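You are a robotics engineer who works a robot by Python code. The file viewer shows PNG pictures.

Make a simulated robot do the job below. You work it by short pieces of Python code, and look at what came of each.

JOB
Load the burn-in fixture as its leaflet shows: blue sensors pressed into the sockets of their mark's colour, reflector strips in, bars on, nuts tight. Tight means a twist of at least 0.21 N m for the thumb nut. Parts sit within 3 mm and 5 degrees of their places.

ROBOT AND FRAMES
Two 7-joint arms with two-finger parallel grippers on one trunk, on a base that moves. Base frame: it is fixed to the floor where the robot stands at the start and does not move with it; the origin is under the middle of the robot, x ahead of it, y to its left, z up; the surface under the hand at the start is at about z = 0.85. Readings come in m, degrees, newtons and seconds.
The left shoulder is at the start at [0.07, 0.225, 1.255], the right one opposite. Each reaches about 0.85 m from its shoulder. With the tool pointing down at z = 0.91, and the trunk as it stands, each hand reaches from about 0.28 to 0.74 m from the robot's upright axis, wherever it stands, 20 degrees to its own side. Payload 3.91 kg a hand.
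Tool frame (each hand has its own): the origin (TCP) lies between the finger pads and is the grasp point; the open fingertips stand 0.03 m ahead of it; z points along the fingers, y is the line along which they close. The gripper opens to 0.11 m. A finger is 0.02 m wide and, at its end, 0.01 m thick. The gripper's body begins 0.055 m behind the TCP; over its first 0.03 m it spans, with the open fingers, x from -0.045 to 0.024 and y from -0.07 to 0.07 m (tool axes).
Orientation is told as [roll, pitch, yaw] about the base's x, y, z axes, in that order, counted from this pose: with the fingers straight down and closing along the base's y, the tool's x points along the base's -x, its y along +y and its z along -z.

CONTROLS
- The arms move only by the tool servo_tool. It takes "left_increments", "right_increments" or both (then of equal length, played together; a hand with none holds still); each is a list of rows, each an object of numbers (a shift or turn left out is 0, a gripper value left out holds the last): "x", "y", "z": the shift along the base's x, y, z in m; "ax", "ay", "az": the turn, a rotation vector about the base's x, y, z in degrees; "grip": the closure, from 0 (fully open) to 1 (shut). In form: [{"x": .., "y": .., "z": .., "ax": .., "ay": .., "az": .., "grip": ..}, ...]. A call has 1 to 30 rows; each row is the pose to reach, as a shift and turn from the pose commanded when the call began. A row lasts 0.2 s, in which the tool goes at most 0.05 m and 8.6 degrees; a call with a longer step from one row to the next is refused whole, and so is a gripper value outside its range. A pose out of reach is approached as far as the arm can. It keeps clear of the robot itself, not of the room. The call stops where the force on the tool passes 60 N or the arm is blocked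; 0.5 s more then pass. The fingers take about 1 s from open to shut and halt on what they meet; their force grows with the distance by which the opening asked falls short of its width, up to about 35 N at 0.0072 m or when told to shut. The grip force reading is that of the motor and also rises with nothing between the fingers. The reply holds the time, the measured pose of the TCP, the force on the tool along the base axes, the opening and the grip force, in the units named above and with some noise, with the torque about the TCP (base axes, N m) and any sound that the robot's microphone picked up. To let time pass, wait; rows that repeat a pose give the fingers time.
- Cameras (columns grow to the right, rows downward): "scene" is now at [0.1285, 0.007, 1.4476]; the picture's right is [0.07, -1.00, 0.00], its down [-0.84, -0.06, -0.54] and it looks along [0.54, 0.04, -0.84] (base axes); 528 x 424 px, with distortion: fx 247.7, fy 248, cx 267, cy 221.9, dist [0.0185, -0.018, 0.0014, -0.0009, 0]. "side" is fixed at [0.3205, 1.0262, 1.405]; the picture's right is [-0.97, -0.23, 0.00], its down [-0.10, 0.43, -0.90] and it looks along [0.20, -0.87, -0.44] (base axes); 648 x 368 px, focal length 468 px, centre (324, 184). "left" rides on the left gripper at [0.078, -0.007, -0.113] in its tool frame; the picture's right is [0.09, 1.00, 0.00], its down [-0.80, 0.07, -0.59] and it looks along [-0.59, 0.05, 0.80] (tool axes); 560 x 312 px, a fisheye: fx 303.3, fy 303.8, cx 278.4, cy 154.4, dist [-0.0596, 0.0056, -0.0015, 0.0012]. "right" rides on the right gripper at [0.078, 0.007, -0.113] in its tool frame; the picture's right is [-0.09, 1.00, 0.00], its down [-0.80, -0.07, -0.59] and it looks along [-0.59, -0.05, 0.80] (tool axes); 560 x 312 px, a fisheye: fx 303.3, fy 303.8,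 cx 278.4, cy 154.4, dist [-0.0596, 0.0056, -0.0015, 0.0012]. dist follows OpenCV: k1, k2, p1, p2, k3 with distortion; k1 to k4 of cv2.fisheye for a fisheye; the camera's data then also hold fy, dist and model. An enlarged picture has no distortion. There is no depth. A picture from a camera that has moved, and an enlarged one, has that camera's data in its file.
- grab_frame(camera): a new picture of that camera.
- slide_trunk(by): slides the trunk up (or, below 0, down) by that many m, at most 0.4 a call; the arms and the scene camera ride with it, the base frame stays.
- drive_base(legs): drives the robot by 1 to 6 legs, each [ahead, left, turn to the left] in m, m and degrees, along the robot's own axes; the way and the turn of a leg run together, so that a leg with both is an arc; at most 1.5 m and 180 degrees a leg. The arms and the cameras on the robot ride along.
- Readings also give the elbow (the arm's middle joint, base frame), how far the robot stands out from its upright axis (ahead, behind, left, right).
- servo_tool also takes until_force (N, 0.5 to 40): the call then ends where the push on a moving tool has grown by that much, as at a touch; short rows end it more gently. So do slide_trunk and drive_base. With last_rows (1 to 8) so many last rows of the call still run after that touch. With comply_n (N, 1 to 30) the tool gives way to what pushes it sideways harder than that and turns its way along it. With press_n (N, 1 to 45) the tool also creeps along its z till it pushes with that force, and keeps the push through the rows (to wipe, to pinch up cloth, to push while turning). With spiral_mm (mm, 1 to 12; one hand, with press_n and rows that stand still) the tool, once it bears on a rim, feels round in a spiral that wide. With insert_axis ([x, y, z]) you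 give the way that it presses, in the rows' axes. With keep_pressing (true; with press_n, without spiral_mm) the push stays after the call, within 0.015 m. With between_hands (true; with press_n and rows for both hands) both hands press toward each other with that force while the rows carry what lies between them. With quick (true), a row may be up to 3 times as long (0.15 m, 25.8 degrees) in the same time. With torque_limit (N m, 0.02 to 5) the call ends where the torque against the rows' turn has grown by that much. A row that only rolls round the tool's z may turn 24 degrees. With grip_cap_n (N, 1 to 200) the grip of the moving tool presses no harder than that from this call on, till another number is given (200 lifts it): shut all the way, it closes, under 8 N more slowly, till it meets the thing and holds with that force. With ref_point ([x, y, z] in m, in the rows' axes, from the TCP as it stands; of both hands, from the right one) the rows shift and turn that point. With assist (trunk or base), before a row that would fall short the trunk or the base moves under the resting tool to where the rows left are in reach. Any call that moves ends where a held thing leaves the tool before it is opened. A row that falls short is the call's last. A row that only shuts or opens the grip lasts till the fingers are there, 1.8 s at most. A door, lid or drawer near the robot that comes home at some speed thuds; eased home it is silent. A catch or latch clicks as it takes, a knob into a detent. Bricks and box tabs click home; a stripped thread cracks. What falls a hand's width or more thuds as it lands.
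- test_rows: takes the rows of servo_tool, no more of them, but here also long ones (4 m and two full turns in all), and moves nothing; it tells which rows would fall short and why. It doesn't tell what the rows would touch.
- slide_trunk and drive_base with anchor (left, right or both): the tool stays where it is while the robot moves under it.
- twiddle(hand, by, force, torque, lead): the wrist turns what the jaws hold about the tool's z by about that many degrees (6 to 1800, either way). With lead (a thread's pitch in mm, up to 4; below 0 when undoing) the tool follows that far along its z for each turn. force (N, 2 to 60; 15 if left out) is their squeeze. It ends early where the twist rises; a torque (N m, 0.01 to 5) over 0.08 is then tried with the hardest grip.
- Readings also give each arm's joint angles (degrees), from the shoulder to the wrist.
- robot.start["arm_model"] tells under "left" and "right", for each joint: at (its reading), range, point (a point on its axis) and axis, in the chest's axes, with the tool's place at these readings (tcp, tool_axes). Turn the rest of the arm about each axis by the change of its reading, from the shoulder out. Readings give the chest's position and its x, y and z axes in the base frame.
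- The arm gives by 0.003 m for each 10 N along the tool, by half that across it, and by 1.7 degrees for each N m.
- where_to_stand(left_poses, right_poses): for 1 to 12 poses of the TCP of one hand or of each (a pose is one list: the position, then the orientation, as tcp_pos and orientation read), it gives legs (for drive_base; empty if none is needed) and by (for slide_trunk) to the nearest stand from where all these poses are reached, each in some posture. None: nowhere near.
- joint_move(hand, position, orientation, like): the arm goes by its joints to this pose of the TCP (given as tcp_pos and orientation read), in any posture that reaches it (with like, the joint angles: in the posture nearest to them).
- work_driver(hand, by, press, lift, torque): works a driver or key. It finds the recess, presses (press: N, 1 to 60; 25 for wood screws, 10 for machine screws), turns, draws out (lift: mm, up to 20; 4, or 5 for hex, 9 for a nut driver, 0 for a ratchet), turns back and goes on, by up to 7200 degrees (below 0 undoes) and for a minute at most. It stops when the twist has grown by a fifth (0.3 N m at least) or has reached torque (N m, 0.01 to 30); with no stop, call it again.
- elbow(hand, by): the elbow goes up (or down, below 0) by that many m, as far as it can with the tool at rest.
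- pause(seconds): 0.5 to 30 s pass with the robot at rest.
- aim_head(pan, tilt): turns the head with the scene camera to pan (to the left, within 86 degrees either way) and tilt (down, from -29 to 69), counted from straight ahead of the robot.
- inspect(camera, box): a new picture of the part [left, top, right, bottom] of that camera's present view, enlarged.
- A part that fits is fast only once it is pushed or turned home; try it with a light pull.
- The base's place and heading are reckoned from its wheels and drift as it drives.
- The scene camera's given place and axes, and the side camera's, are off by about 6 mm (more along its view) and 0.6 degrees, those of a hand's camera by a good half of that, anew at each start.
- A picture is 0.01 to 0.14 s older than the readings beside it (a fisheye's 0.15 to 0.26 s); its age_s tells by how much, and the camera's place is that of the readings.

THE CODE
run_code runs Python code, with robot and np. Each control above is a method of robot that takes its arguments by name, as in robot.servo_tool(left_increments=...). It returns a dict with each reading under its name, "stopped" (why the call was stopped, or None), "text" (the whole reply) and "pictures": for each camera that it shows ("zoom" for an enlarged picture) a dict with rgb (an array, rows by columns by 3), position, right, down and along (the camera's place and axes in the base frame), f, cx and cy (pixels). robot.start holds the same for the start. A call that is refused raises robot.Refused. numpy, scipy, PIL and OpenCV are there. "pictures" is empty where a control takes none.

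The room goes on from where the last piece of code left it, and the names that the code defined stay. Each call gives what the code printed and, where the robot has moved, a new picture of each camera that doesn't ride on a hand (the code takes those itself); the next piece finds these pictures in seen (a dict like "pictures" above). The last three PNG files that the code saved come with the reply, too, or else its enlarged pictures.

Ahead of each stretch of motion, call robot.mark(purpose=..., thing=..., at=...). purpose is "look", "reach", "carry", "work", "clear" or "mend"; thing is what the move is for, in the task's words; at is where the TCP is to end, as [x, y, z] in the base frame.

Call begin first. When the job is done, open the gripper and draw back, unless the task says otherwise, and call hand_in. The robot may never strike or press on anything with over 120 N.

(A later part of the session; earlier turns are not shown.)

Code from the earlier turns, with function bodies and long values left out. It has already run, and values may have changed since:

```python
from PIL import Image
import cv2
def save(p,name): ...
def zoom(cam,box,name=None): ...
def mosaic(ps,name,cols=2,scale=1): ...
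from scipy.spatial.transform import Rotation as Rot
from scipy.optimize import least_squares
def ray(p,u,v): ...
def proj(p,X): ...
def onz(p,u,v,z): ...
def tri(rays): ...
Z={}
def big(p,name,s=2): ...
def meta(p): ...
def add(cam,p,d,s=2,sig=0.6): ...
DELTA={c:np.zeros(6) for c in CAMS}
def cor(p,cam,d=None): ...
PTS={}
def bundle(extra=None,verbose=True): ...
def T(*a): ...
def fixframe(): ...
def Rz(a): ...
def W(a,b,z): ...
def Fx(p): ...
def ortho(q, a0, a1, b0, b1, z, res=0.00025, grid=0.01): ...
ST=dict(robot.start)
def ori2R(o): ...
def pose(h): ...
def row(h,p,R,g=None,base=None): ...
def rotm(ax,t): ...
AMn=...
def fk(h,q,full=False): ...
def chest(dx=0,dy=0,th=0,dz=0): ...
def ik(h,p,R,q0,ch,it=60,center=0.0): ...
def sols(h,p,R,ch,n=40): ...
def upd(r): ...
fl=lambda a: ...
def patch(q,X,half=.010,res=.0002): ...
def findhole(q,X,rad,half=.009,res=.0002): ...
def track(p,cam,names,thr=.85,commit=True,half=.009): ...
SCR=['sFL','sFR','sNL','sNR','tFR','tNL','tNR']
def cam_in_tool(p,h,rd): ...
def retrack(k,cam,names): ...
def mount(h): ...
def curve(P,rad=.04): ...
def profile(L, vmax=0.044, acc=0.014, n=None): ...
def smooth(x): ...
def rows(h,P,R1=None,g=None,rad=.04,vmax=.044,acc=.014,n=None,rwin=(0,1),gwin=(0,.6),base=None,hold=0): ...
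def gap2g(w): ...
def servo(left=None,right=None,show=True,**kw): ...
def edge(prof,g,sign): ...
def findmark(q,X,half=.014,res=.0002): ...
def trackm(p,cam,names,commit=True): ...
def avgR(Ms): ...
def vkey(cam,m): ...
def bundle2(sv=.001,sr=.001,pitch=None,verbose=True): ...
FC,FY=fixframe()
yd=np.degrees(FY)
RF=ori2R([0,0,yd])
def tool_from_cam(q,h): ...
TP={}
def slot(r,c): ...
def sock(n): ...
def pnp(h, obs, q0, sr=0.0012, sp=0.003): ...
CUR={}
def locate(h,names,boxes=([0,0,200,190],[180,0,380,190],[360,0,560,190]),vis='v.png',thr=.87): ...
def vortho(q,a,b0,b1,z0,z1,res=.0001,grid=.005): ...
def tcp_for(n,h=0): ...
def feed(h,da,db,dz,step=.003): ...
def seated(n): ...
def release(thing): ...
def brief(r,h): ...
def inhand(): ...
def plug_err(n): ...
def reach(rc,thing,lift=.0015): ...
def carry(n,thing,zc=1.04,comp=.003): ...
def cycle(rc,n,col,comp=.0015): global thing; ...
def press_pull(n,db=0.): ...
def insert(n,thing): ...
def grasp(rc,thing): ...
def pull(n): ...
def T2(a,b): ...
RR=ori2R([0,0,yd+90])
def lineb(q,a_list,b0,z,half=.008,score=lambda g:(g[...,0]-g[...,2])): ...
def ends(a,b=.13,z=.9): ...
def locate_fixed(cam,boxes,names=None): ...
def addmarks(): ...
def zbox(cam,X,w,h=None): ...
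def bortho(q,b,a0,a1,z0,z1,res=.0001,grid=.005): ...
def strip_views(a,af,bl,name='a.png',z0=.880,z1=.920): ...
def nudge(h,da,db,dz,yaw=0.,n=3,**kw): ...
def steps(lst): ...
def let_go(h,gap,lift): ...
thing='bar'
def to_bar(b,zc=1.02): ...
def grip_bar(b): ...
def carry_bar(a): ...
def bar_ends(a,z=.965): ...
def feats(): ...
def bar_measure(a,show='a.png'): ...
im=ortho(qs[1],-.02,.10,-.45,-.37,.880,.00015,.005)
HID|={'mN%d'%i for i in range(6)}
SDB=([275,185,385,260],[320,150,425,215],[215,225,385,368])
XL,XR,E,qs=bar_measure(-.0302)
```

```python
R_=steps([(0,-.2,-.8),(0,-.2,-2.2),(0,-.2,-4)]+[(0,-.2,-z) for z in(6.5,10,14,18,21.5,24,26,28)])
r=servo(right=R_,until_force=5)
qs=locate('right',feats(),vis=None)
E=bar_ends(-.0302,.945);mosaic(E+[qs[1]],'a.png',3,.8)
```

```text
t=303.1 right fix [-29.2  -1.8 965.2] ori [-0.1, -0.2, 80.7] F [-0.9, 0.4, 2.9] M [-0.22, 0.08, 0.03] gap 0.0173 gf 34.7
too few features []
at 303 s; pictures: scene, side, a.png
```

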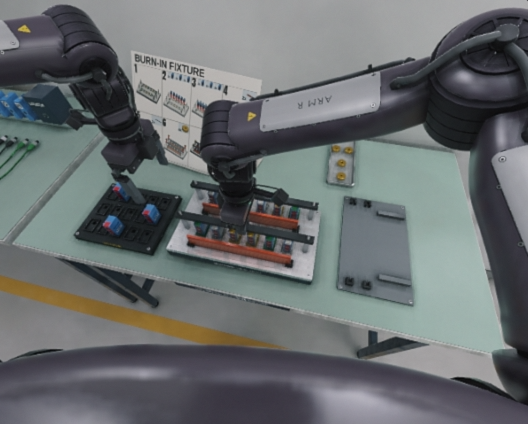

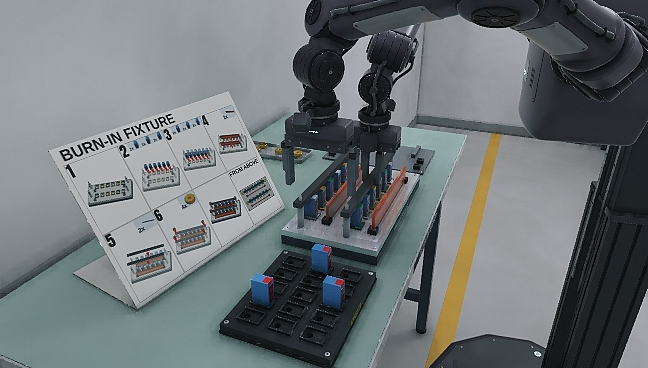

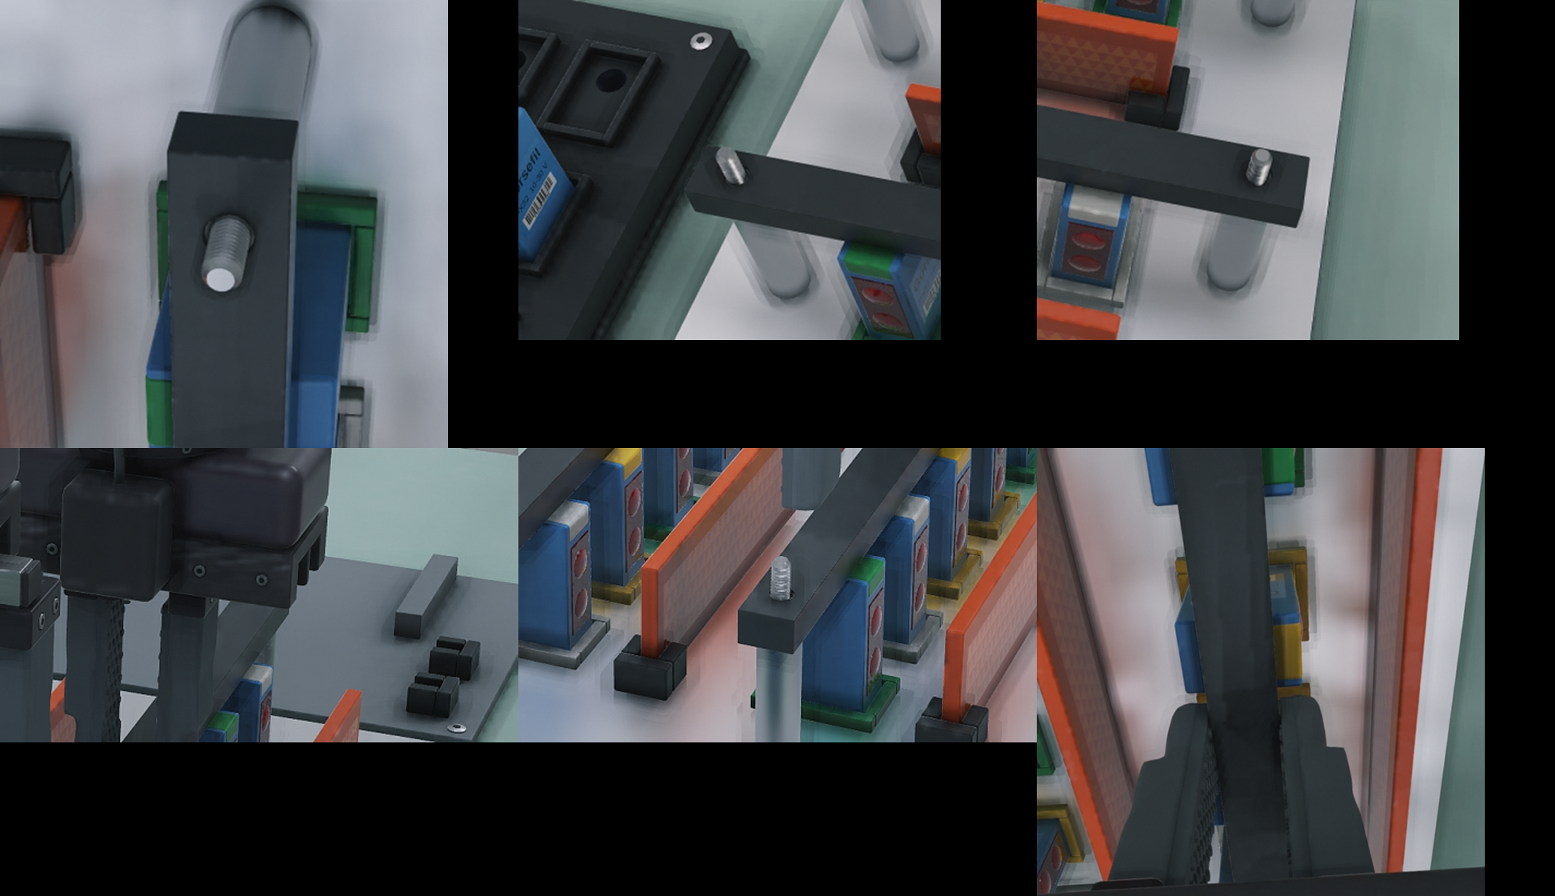

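```python
Z['sc_nut']=cor(zoom('scene',[318,132,364,192]),'scene',CUR['scene']);big(Z['sc_nut'],'a.png',2)
p=robot.grab_frame(camera='scene')['pictures']['scene'];sc=cor(p,'scene',CUR['scene'])
p2=robot.grab_frame(camera='side')['pictures']['side'];sd=cor(p2,'side',CUR['side'])
Z['sc_under']=cor(zoom('scene',[0,200,528,400]),'scene',CUR['scene'])
Z['sd_under']=cor(zoom('side',[380,100,648,368]),'side',CUR['side'])
big(Z['sc_under'],'b.png',2);big(Z['sd_under'],'c.png',2)
print('table edge',[Fx(onz(sc,u,v,.85))*1e3 for u,v in((20,247),(260,300),(503,355))])
print(ST['stands out'])
```

```text
table edge [array([-174.3922,  595.7567,  850.    ]), array([-168.3732,  -75.4466,  850.    ]), array([-165.7205, -620.9568,  850.    ])]
[0.579, 0.265, 0.508, 0.284]
at 303 s; pictures: a.png, b.png, c.png
```

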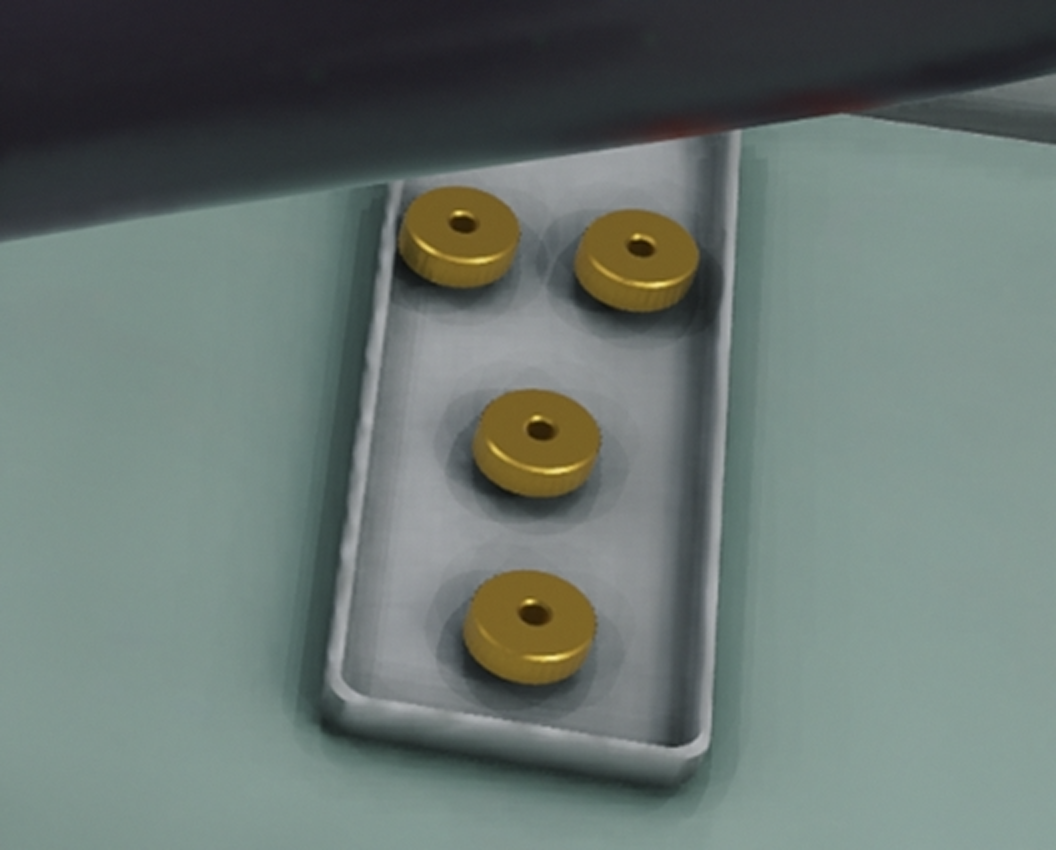

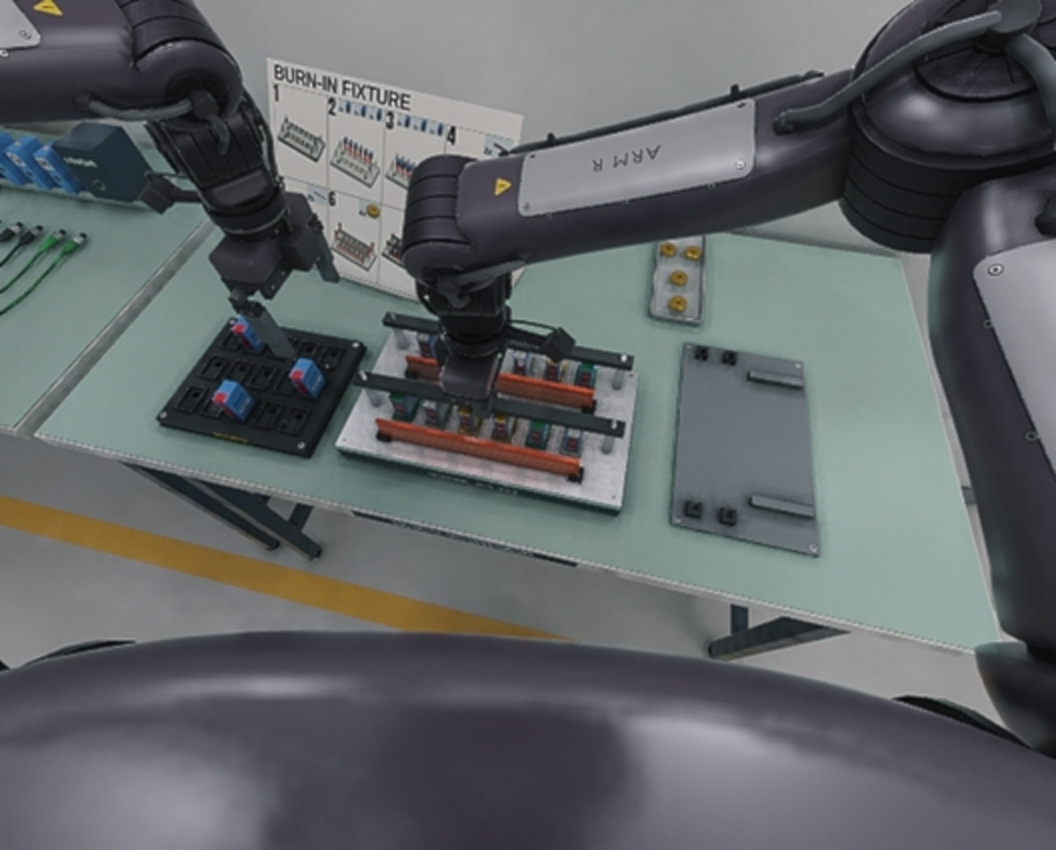

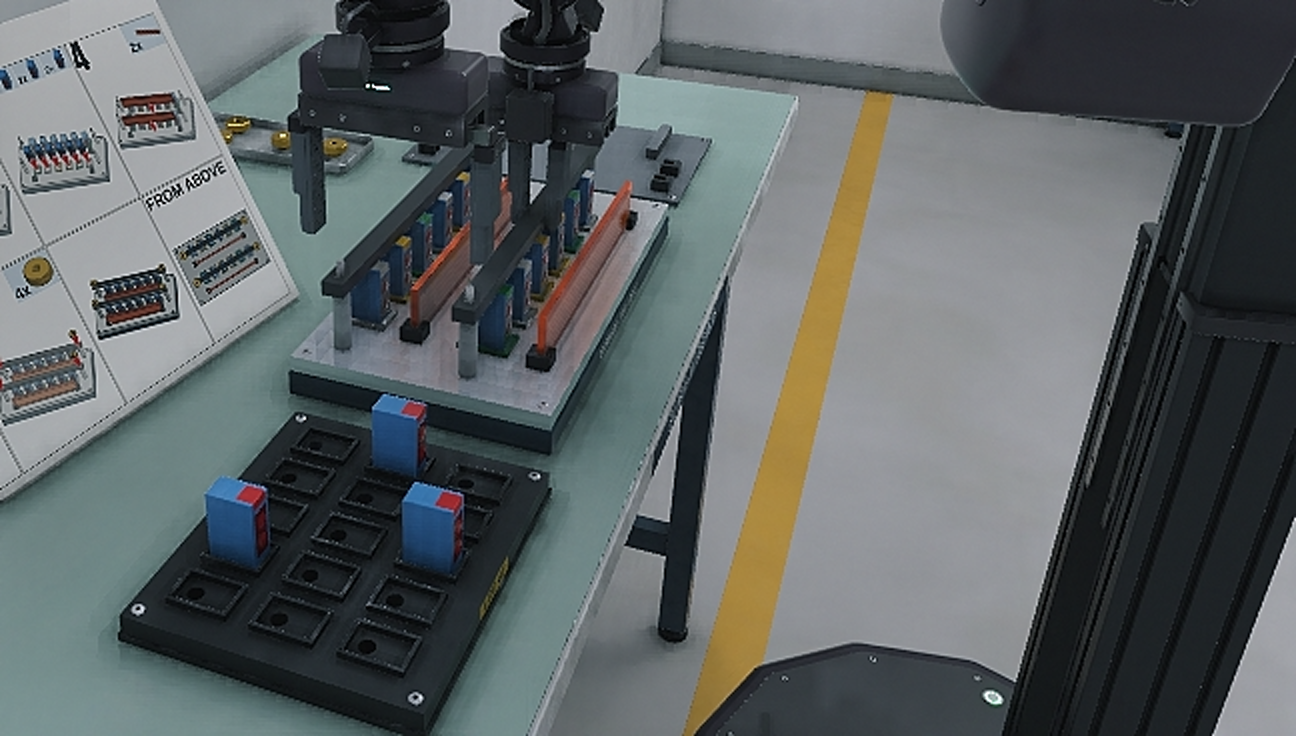

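```python
print('right leg',onz(Z['sd_under'],673/2,638/2,0),onz(Z['sc_under'],712/2,655/2,0),'left leg',onz(Z['sc_under'],315/2,558/2,0))
print('base rim',[onz(Z['sd_under'],u/2,v/2,.25) for u,v in((695,735),(760,667),(857,645))])
# chest outline from the side view, on the plane y=0
def ony(q,u,v,y):
    o,d=ray(q,u,v);return o+d*(y-o[1])/d[1]
print('chest',[ony(sd,u,v,0.0) for u,v in((521,100),(535,135),(530,40))],'column',[ony(sd,u,v,0.0) for u,v in((598,185),(545,360))])
Sn=Z['sc_nut'];NUT={}
for n,(u,v) in dict(n0=(534,611),n1=(540,428),n2=(641,245),n3=(463,222)).items():
    NUT[n]=onz(Sn,u/2,v/2,.8668);print(n,NUT[n],Fx(NUT[n])*1e3,Fx(PTS[n])*1e3 if n in PTS else '')
POST={'FR':W(.0719,-.1602,.9577),'FL':W(.072,.1603,.9577),'NR':W(-.0303,-.1601,.9577),'NL':W(-.0302,.1602,.9577)}
ps=[fl(NUT[n]+[0,0,.022])+[0,0,float(yd+(0 if n in('n0','n1') else 90))] for n in NUT]+[fl(POST[k]+[0,0,.03])+[0,0,float(yd+w)] for k in POST for w in(10,100)]
print(robot.where_to_stand(right_poses=ps)['text'])
print(robot.where_to_stand(right_poses=ps[:4])['text'])
print(robot.where_to_stand(right_poses=ps[4:])['text'])
```

```text
right leg [ 0.2758 -0.4761  0.    ] [ 0.2697 -0.479   0.    ] left leg [0.4533 0.6456 0.    ]
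base rim [array([ 0.2524, -0.0633,  0.25  ]), array([ 0.1806, -0.1848,  0.25  ]), array([ 0.0653, -0.2485,  0.25  ])]
chest [array([0.1444, 0.    , 1.1231]), array([0.1033, 0.    , 1.0488]), array([0.1487, 0.    , 1.2445])] column [array([-0.0442,  0.    ,  0.9456]), array([-0.0381,  0.    ,  0.4204])]
n0 [ 0.7013 -0.2147  0.8668] [ 273.1845 -239.0737  866.8   ] [ 271.448  -239.182   866.9802]
n1 [ 0.7607 -0.2222  0.8668] [ 332.9851 -236.7573  866.8   ] [ 332.4184 -237.7728  865.9695]
n2 [ 0.8265 -0.2538  0.8668] [ 403.0461 -257.1348  866.8   ] [ 402.3926 -259.0429  865.958 ]
n3 [ 0.8321 -0.2107  0.8668] [ 401.5749 -213.6408  866.8   ] 
legs: [[0.075, -0.15, 0.0], [0.0, 0.0, 60.0]]
by: 0.1
legs: [[0.3, 0.0, 0.0]]
by: 0.0
legs: [[0.075, 0.15, 0.0]]
by: -0.1
at 303 s; pictures: scene, side
```

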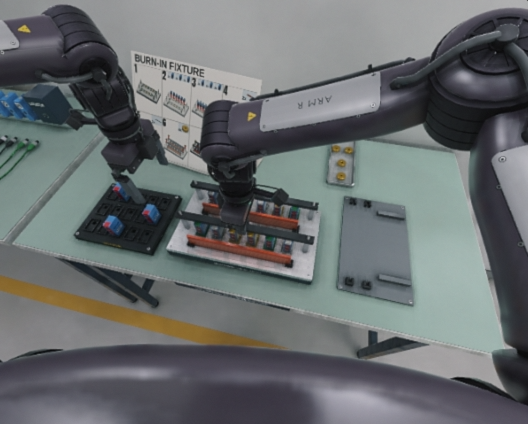

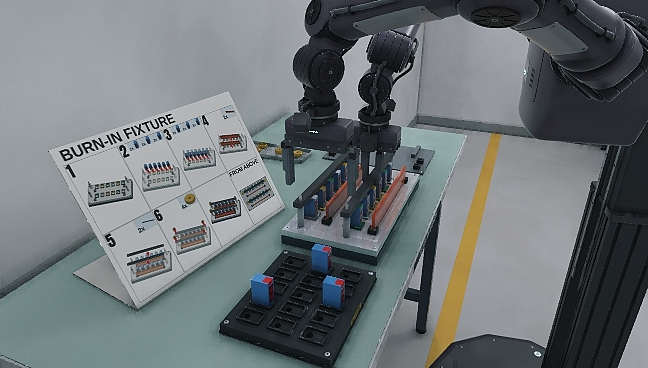

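```python
import time
def wristik(p,ch,q0,yaw):
    best=None
    q,e,mg,el=ik('right',p,ori2R([0,0,yaw]),q0,ch,it=30,center=8)
    m=AMn['right'];marg=np.minimum(q-m['rg'][:,0],m['rg'][:,1]-q)
    return q,e,marg[:6].min(),el
def chestclear(p,st):
    d=Rz(-np.radians(st[2]))@(p-np.array([st[0],st[1],0]));return np.hypot(max(d[0]-.15,0),max(abs(d[1])-.16,0))
TG=[NUT['n2']+[0,0,.022],NUT['n3']+[0,0,.022],NUT['n3']+[0,0,.1],POST['NR']+[0,0,.02],POST['NR']+[0,0,.07],POST['NL']+[0,0,.02],POST['FL']+[0,0,.02],POST['FL']+[0,0,.07]]
res=[];t0=time.time()
for th in(15,30,45,60):
  for dx in(.05,.09,.13,.17):
    for dy in(-.18,-.12,-.06,0,.06):
      sh=np.array([dx,dy,0])+Rz(np.radians(th))@[.07,-.225,0]
      if max(np.hypot(*(p-sh)[:2]) for p in TG)>.6: continue
      if np.hypot(dx-.273,dy+.478)<.35: continue
      cc=min(chestclear(p,(dx,dy,th)) for p in POST.values())
      if cc<.11: continue
      for dz in(0,.06,.12):
        ch=chest(dx,dy,th,dz);mm=[]
        for p in TG:
            az=np.degrees(np.arctan2(*(p-sh)[1::-1]))
            q,e,mg,el=wristik(p,ch,[100,30,-118,80,-65,10,60],az+70);mm.append(mg if e<.0007 else -e*1e3)
        res.append((min(mm),th,dx,dy,dz,round(cc,3),np.round(mm)))
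print(time.time()-t0)
for r_ in sorted(res,key=lambda x:-x[0])[:25]: print(r_)
```

```text
8.655620574951172
(np.float64(7.5719296907031435), 45, 0.05, -0.18, 0.06, np.float64(0.177), array([22., 17., 16., 12.,  8., 18., 15., 15.]))
(np.float64(5.370895653608329), 45, 0.05, -0.12, 0.12, np.float64(0.151), array([16.,  9., 22., 12.,  5., 22., 21., 19.]))
(np.float64(5.282559881995354), 30, 0.09, -0.12, 0.06, np.float64(0.148), array([23., 19., 17., 10.,  5.,  6.,  6.,  8.]))
(np.float64(4.476833284533228), 45, 0.05, -0.18, 0, np.float64(0.177), array([18., 19., 10.,  7.,  4., 16., 14., 13.]))
(np.float64(3.579664126671787), 30, 0.09, -0.06, 0.12, np.float64(0.121), array([14.,  8., 22., 10.,  4., 17., 21., 19.]))
(np.float64(3.240082021657571), 60, 0.05, -0.18, 0.12, np.float64(0.157), array([23., 23., 24., 10.,  3., 22., 22., 18.]))
(np.float64(3.0741768391922157), 30, 0.13, -0.12, 0.12, np.float64(0.113), array([27., 26., 23., 14.,  7.,  3.,  6.,  9.]))
(np.float64(2.0358669086787415), 30, 0.09, -0.12, 0, np.float64(0.148), array([19., 18., 12.,  5.,  2.,  7.,  8.,  8.]))
(np.float64(1.7908275373083598), 45, 0.05, -0.18, 0.12, np.float64(0.177), array([13.,  2., 19., 19., 13., 15.,  5., 14.]))
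(np.float64(1.6516680819133285), 30, 0.09, -0.12, 0.12, np.float64(0.148), array([13.,  2., 21., 17., 11.,  3.,  2.,  6.]))
(np.float64(0.8641634086569354), 30, 0.13, -0.12, 0.06, np.float64(0.113), array([25., 25., 17.,  6.,  1.,  5.,  9., 10.]))
(np.float64(0.7587684437584414), 45, 0.09, -0.12, 0.12, np.float64(0.113), array([26., 26., 24.,  8.,  1., 22., 22., 19.]))
(np.float64(0.0), 45, 0.05, -0.06, 0.12, np.float64(0.147), array([14., 11., 21.,  7.,  0., 22., 22., 19.]))
(np.float64(-1.372333526375478), 45, 0.05, -0.12, 0.06, np.float64(0.151), array([22., 21., 16.,  4., -1., 19., 18., 16.]))
(np.float64(-2.245873442256399), 15, 0.13, -0.06, 0, np.float64(0.118), array([18., 18., 13.,  2.,  0., -2.,  0.,  0.]))
(np.float64(-3.6283298655590075), 30, 0.09, 0, 0.12, np.float64(0.117), array([10.,  8., 22.,  6., -4., 22., 22., 20.]))
(np.float64(-3.867737019348904), 15, 0.13, -0.06, 0.06, np.float64(0.118), array([20., 14., 17.,  8.,  3., -4., -2.,  0.]))
(np.float64(-6.840156548272451), 30, 0.13, -0.12, 0, np.float64(0.113), array([19., 19., 12.,  0., -7.,  6., 10., 10.]))
(np.float64(-7.717859459193819), 15, 0.13, -0.06, 0.12, np.float64(0.118), array([ 1., -8., 17., 15.,  9., -7., -7., -3.]))
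(np.float64(-8.998405418223491), 30, 0.09, -0.06, 0.06, np.float64(0.121), array([23., 22., 17.,  2., -9., 19., 19., 17.]))
(np.float64(-10.511752245747978), 45, 0.05, 0, 0.12, np.float64(0.166), array([  9.,   8.,  20.,   4., -11.,  22.,  22.,  19.]))
(np.float64(-10.660227475349313), 60, 0.05, -0.12, 0.12, np.float64(0.152), array([ 21.,  22.,  23.,   4., -11.,  22.,  22.,  18.]))
(np.float64(-12.046969277194753), 60, 0.05, -0.18, 0.06, np.float64(0.157), array([ 23.,  24.,  14.,   2., -12.,  19.,  18.,  15.]))
(np.float64(-16.311461278338328), 30, 0.09, 0.06, 0.12, np.float64(0.142), array([  1.,   3.,  19.,   3., -16.,  22.,  22.,  20.]))
(np.float64(-16.613210325618375), 45, 0.05, -0.12, 0, np.float64(0.151), array([ 18.,  18.,   9.,  -5., -17.,  18.,  16.,  15.]))
at 303 s; pictures: none, as the robot has not moved
```

```python
res=[]
for th in(32,36,40,44):
  for dx in(.04,.06,.08):
    for dy in(-.19,-.17,-.15,-.13):
      sh=np.array([dx,dy,0])+Rz(np.radians(th))@[.07,-.225,0]
      if max(np.hypot(*(p-sh)[:2]) for p in TG)>.59 or np.hypot(dx-.273,dy+.478)<.365: continue
      cc=min(chestclear(p,(dx,dy,th)) for p in POST.values())
      for dz in(.06,.08,.10):
        ch=chest(dx,dy,th,dz);mm=[]
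        for p in TG:
            az=np.degrees(np.arctan2(*(p-sh)[1::-1]))
            q,e,mg,el=wristik(p,ch,[100,30,-118,80,-65,10,60],az+70);mm.append(mg if e<.0007 else -e*1e3)
        res.append((round(float(min(mm)),1),th,dx,dy,dz,round(float(cc),3),np.round(mm)))
for r_ in sorted(res,key=lambda x:-x[0])[:12]: print(r_)
a,b,_=Fx(NUT['n0'])
qs_=zbox('side',NUT['n0'],40);qc=zbox('scene',NUT['n0'],30)
A=ortho(qc,a-.025,a+.025,b-.025,b+.025,.8668,.0001,.005);B=bortho(qs_,b+.012,a-.045,a+.025,.84,.88,.0001,.005)
ql=zbox('left',W(-.0302,.16,.952),50);C_=bortho(ql,.1632,-.045,-.015,.94,.965,.00005,.005)
mosaic([A,B,C_],'a.png',3,.9)
Image.fromarray(ortho(Z['sc_nut'],.22,.45,-.29,-.18,.862,.0003,.01)).save('b.png')
```

```text
(9.1, 44, 0.06, -0.17, 0.1, 0.165, array([22., 16., 21., 15.,  9., 17., 17., 16.]))
(7.7, 36, 0.08, -0.15, 0.08, 0.158, array([24., 20., 19., 13.,  8.,  8.,  8., 10.]))
(7.7, 40, 0.06, -0.15, 0.1, 0.163, array([17.,  8., 21., 15.,  9., 15., 14., 17.]))
(7.3, 40, 0.06, -0.15, 0.08, 0.163, array([21., 13., 19., 12.,  7., 15., 16., 16.]))
(7.2, 44, 0.06, -0.17, 0.08, 0.165, array([23., 20., 19., 12.,  7., 18., 18., 16.]))
(7.0, 36, 0.08, -0.13, 0.1, 0.146, array([23., 18., 21., 13.,  7., 12., 14., 16.]))
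(6.9, 40, 0.08, -0.15, 0.1, 0.147, array([25., 23., 21., 13.,  7., 15., 17., 17.]))
(6.5, 32, 0.08, -0.13, 0.06, 0.157, array([22., 16., 17., 11.,  6.,  7.,  7.,  8.]))
(6.5, 40, 0.06, -0.13, 0.1, 0.153, array([18., 10., 21., 12.,  6., 20., 19., 17.]))
(6.4, 36, 0.08, -0.15, 0.06, 0.158, array([24., 22., 17., 11.,  6.,  9.,  9., 11.]))
(6.3, 44, 0.06, -0.15, 0.1, 0.154, array([23., 18., 21., 12.,  6., 20., 19., 17.]))
(6.2, 36, 0.08, -0.15, 0.1, 0.158, array([22., 15., 21., 16., 10.,  7.,  6.,  9.]))
at 303 s; pictures: a.png, b.png
```

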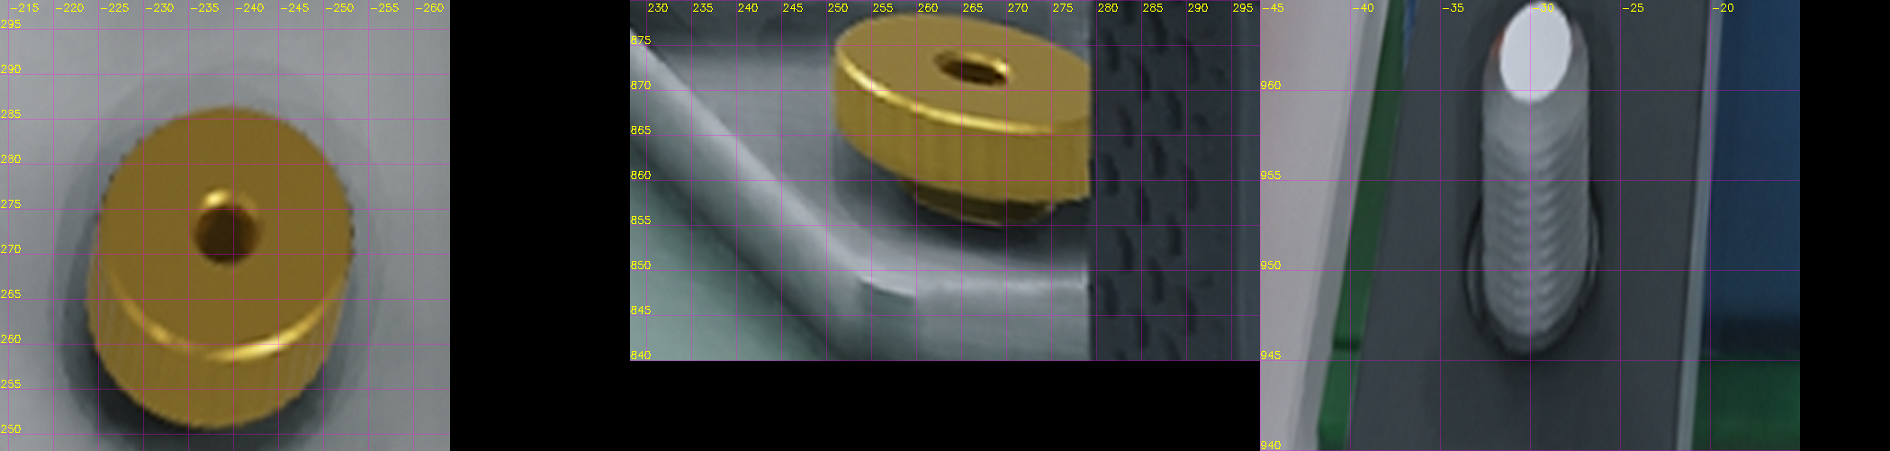

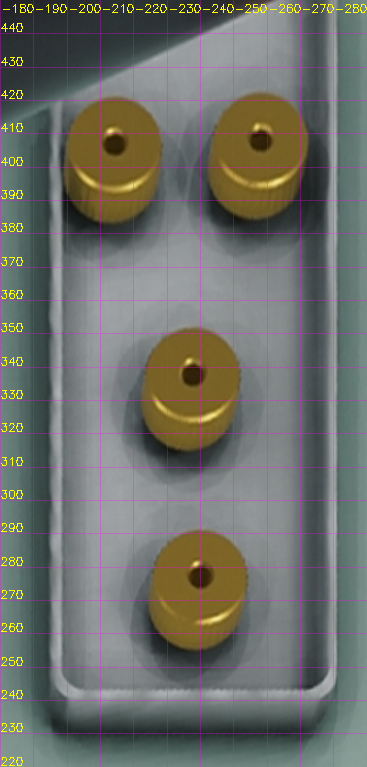

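```python
robot.mark(purpose='clear',thing='bar',at=fl(np.array(ST['right_tcp_pos'])+[0,0,.095]))
servo(right=[dict(z=.001,grip=gap2g(.039))],show=True)
r=upd(robot.slide_trunk(by=.095));brief(r,'right');brief(r,'left')
assert r['right_tcp_pos'][2]>1.04
thing='thumb nut'
robot.mark(purpose='reach',thing=thing,at=fl(NUT['n0']+[0,0,.021]))
r=upd(robot.drive_base(legs=[[0.0,-0.182,43.]]));print(r['text'])
```

```text
t=303.9 right fix [-31.   -0.8 964.9] ori [0.0, -0.2, 80.7] F [-0.2, -0.1, 0.6] M [-0.01, -0.01, -0.01] gap 0.0394 gf 0.2
t=305.6 right fix [ -28.4   -0.1 1058.2] ori [0.0, -0.2, 80.7] F [-0.1, 0.2, 0.2] M [0.03, 0.01, 0.0] gap 0.0394 gf 0.0
t=305.6 left fix [   1.3  222.  1139.7] ori [-0.2, -0.4, -99.1] F [-0.7, 0.2, 0.2] M [-0.01, 0.01, 0.0] gap 0.1096 gf 0.0
time: 308.1
left_tcp_pos: [0.226, 0.4007, 1.1403]
left_orientation: [-0.2, -0.5, -54.8]
left_force: [-0.4, 0.4, -0.3]
left_moment: [0.0, 0.01, 0.03]
left_finger_gap: 0.1096
left_grasp_force: 0.1
left_joint angles: [126.7, 44.7, -132.3, 97.4, -71.9, 23.3, 37.7]
left_elbow: [-0.0533, 0.3279, 1.4751]
right_tcp_pos: [0.3284, 0.2012, 1.0583]
right_orientation: [0.0, -0.1, 125.1]
right_force: [-0.4, -0.4, -0.2]
right_moment: [0.02, 0.01, -0.03]
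right_finger_gap: 0.0394
right_grasp_force: 0.1
right_joint angles: [108.5, -3.7, -116.7, 87.7, -62.6, 19.2, 101.1]
right_elbow: [0.447, -0.0446, 1.4394]
trunk travel left (down, up): [-0.847, 0.093]
robot x, y, heading: [0.0634, -0.1589, 44.4]
stands out: [0.58, 0.265, 0.51, 0.283]
chest position: [0.0657, -0.1518, 1.3517]
chest axes: [[0.7139, 0.7002, -0.0048], [-0.7002, 0.7139, -0.0024], [0.0018, 0.0051, 1.0]]
head pan, tilt: [4.0, 57.0]
at 308 s; pictures: scene, side
```

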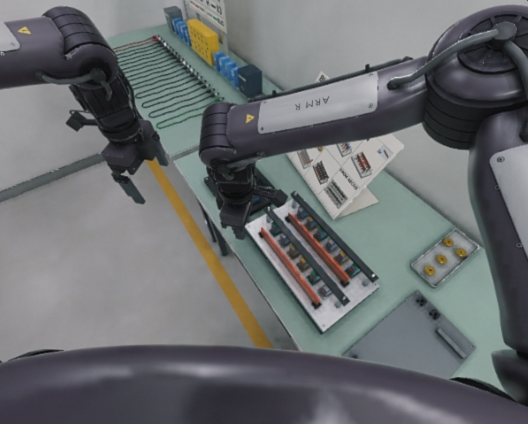

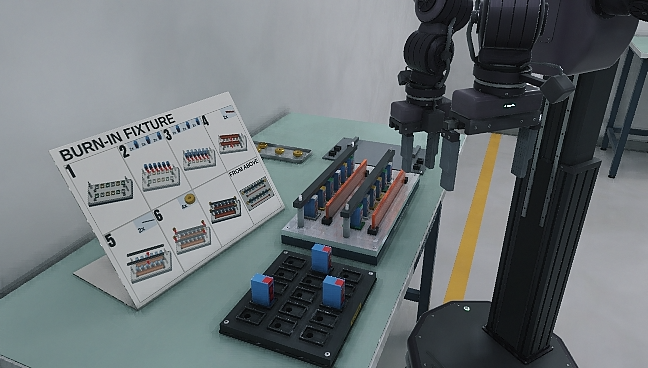

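```python
print(meta(seen['side']))
def overlay(q,names,name,s=2):
    im=cv2.resize(q['rgb'],None,fx=s,fy=s,interpolation=cv2.INTER_CUBIC)
    for n,X in names.items():
        u,v=proj(q,X)[0]*s;cv2.drawMarker(im,(int(u),int(v)),(255,0,255),0,10,1);cv2.putText(im,n,(int(u)+5,int(v)-5),0,.45,(255,0,255),1)
    Image.fromarray(im).save(name)
ALL={**{n:PTS[n] for n in SCR+['rNL','rFL']},**NUT,**POST}
Z['b1']=zoom('scene',[240,185,390,340]);Z['b2']=zoom('scene',[395,215,495,320])
overlay(cor(Z['b1'],'scene',CUR['scene']),ALL,'a.png');overlay(cor(Z['b2'],'scene',CUR['scene']),ALL,'b.png')
p=robot.grab_frame(camera='right')['pictures']['right'];overlay(cor(p,'right'),ALL,'c.png')
```

```text
{'position': array([0.3205, 1.0262, 1.405 ]), 'right': array([-0.9735, -0.2285,  0.    ]), 'down': array([-0.1016,  0.4328, -0.8958]), 'along': array([ 0.2047, -0.8721, -0.4445]), 'f': 468.5, 'cx': 324.0, 'cy': 184.0, 'age_s': 0.103}
at 308 s; pictures: a.png, b.png, c.png
```

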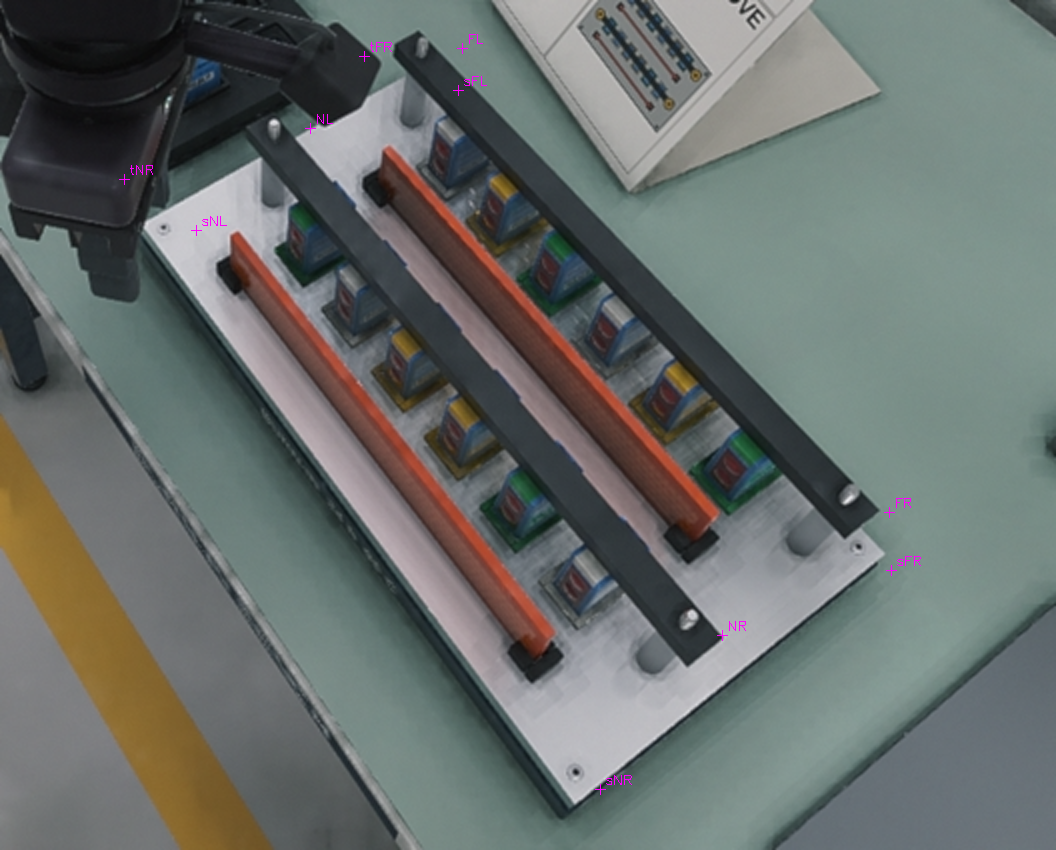

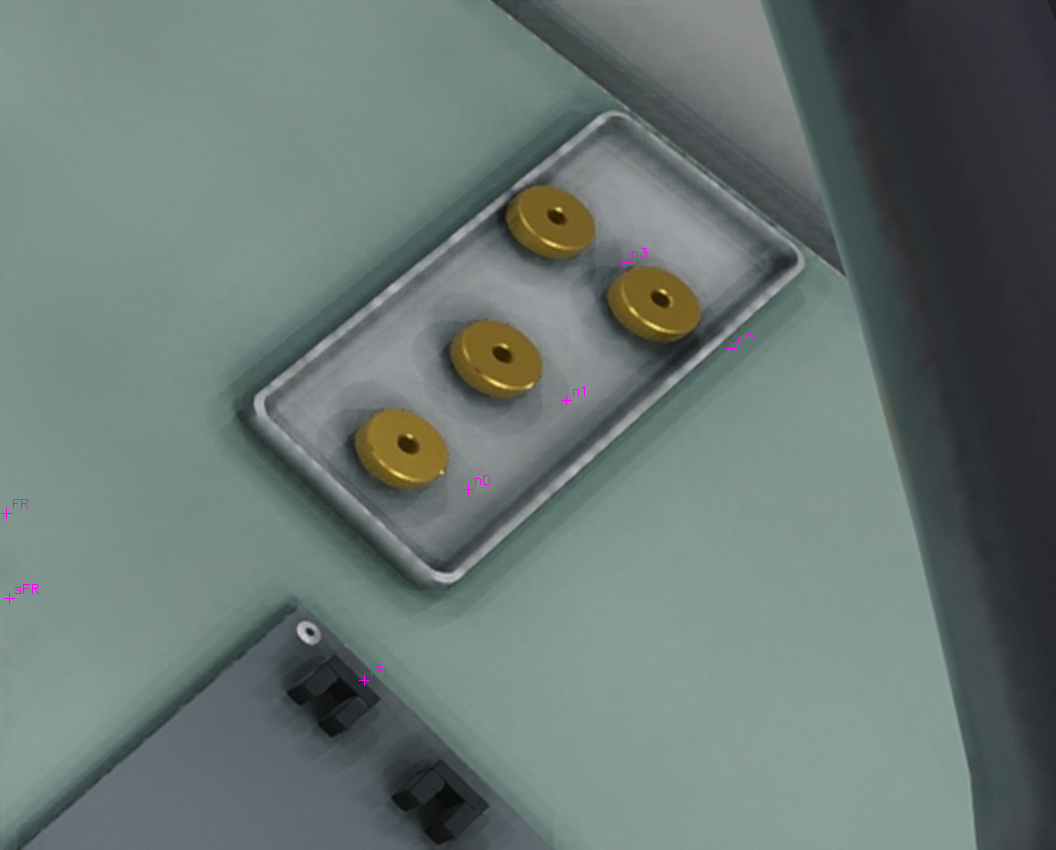

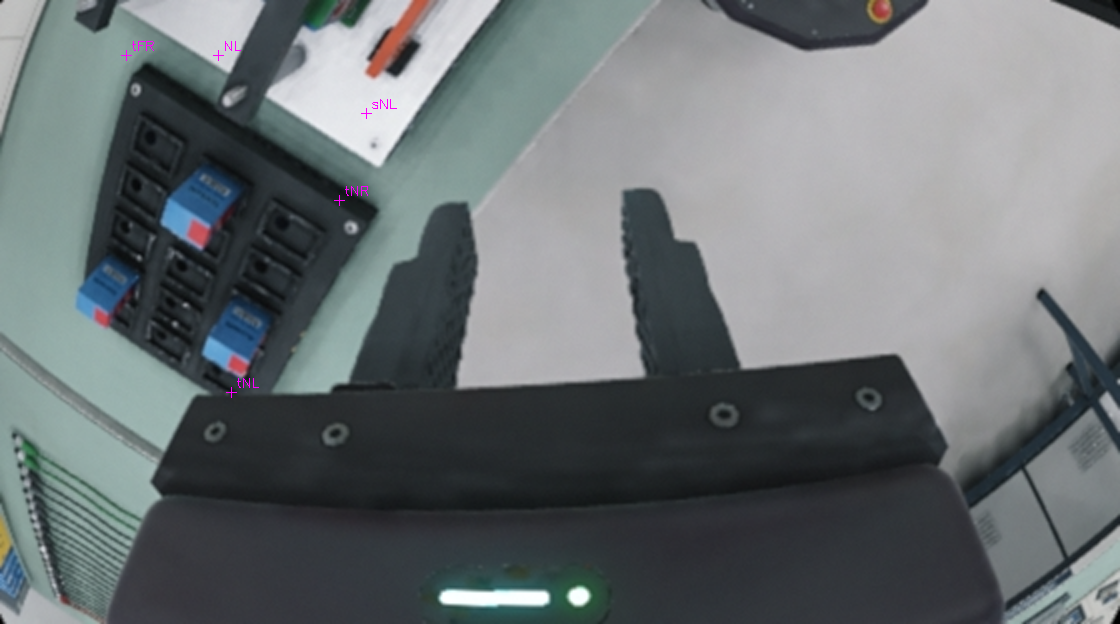

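```python
q1=cor(Z['b1'],'scene',CUR['scene']);q2=cor(Z['b2'],'scene',CUR['scene'])
pk=[(q1,n,uv) for n,uv in dict(sNL=(163,228),sNR=(576,772),sFR=(857,547),NL=(274,122),FL=(422,43),NR=(692,616),FR=(851,493)).items()]+[(q2,n,uv) for n,uv in dict(n0=(408,443),n1=(503,353),n2=(660,298),n3=(557,215),rFL=(309,632)).items()]
def Tm(x,X): return Rz(x[3])@(X-FC)+FC+x[:3]
s=least_squares(lambda x:np.concatenate([proj(q,Tm(x,ALL[n]))[0]-np.array(uv)/2 for q,n,uv in pk]),np.zeros(4),x_scale=.001,loss='soft_l1')
print(s.x[:3]*1e3,np.degrees(s.x[3]),np.round(s.fun.reshape(-1,2),1).tolist())
def move_model(x):
    global FC,FY,yd,RF,RR
    sd0=robot.start['pictures']['side'];q=cor(sd0,'side',CUR['side'])
    for Dd in(PTS,POST,NUT):
        for n in Dd: Dd[n]=Tm(x,Dd[n])
    Rn=Rz(x[3])@np.stack([q['right'],q['down'],q['along']],1);pn=Tm(x,q['position'])
    q0=cor(sd0,'side',np.zeros(6));Rq=np.stack([q0['right'],q0['down'],q0['along']],1)
    DELTA['side']=np.r_[Rq.T@(pn-q0['position']),Rot.from_matrix(Rq.T@Rn).as_rotvec()];CUR['side']=DELTA['side'].copy()
    FC=FC+x[:3];FY=FY+x[3];yd=np.degrees(FY);RF=ori2R([0,0,yd]);RR=ori2R([0,0,yd+90])
x=s.x.copy();x[2]=0;move_model(x);print(FC,yd)
qs=locate('right',feats(),vis='v.png');locate('left',feats(),vis=None);locate_fixed('side',SDB)
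```

```text
[-7.5722 16.2405 -0.8128] 1.7365234789313069 [[-0.0, 0.3], [-0.3, 0.1], [0.5, -0.2], [-0.3, 1.1], [0.2, -0.8], [-0.5, -0.4], [1.1, -1.9], [-0.2, 0.0], [-0.7, -0.1], [0.4, -0.2], [-0.3, 0.5], [0.5, 1.0]]
[0.4633 0.082  0.8847] -7.676121665422672
locate right n 7 bad [] sd [0.44 0.48 0.77] tool [-150.1    97.82 1060.98] [  0.03   0.05 132.96] minus reading [-0.5 -2.3  2.7]
locate left n 10 bad [] sd [0.56 0.56 0.8 ] tool [-278.78  283.34 1140.65] [ -0.16  -0.53 -46.98] minus reading [-1.  -0.8  0.4]
side n 13 bad [] [0.2 0.2 0. ]
at 308 s; pictures: v.png
```

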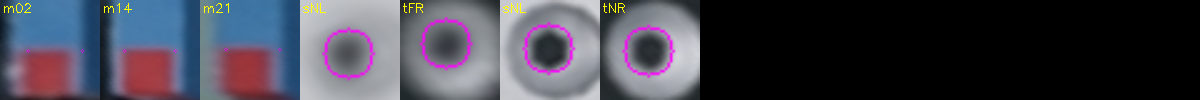

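```python
qw=cor(zoom('side',[385,85,465,145]),'side',CUR['side']);big(qw,'b.png',1.5)
p=robot.grab_frame(camera='scene')['pictures']['scene'];sc=cor(p,'scene',CUR['scene'])
print('table far edge',[Fx(onz(sc,u,v,.85))*1e3 for u,v in((404,186),(452,224))])
qo=cor(Z['sd_under'],'side',np.zeros(6))
X=onz(Z['sd_under'],661/2,66/2,0);print('room corner (old frame)',Rz(-np.radians(-9.41))@(X-np.array([.4709,.0658,0])))
def Ryaw(w): return ori2R([0,0,yd+w])
t=NUT['n0'].copy();t[2]=.888;tt=t+[0,0,.03]
p0,R0_=pose('right')
R_=rows('right',[np.r_[tt[:2],1.03],tt],Ryaw(150),rad=.09,acc=.012)
print(len(R_),robot.test_rows(right_increments=R_)['text'])
robot.mark(purpose='reach',thing=thing,at=fl(t))
r=servo(right=R_);print(r['right_joint angles'])
CUR['right']=DELTA['right'].copy()
q=cor(zoom('right',[170,10,390,200]),'right');overlay(q,NUT,'a.png')
```

```text
table far edge [array([488.8492,  21.1688, 850.    ]), array([ 486.4155, -179.6723,  850.    ])]
room corner (old frame) [ 0.489  -3.1021  0.    ]
19 every row is in reach
t=312.5 right fix [ 274.3 -241.5  919.1] ori [0.0, -0.3, 142.0] F [0.2, 1.7, 0.1] M [0.0, 0.0, 0.0] gap 0.0394 gf 0.1
[90.1, 70.0, -123.1, 83.7, -56.9, 3.6, 7.1]
at 313 s; pictures: scene, side, b.png, a.png
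```

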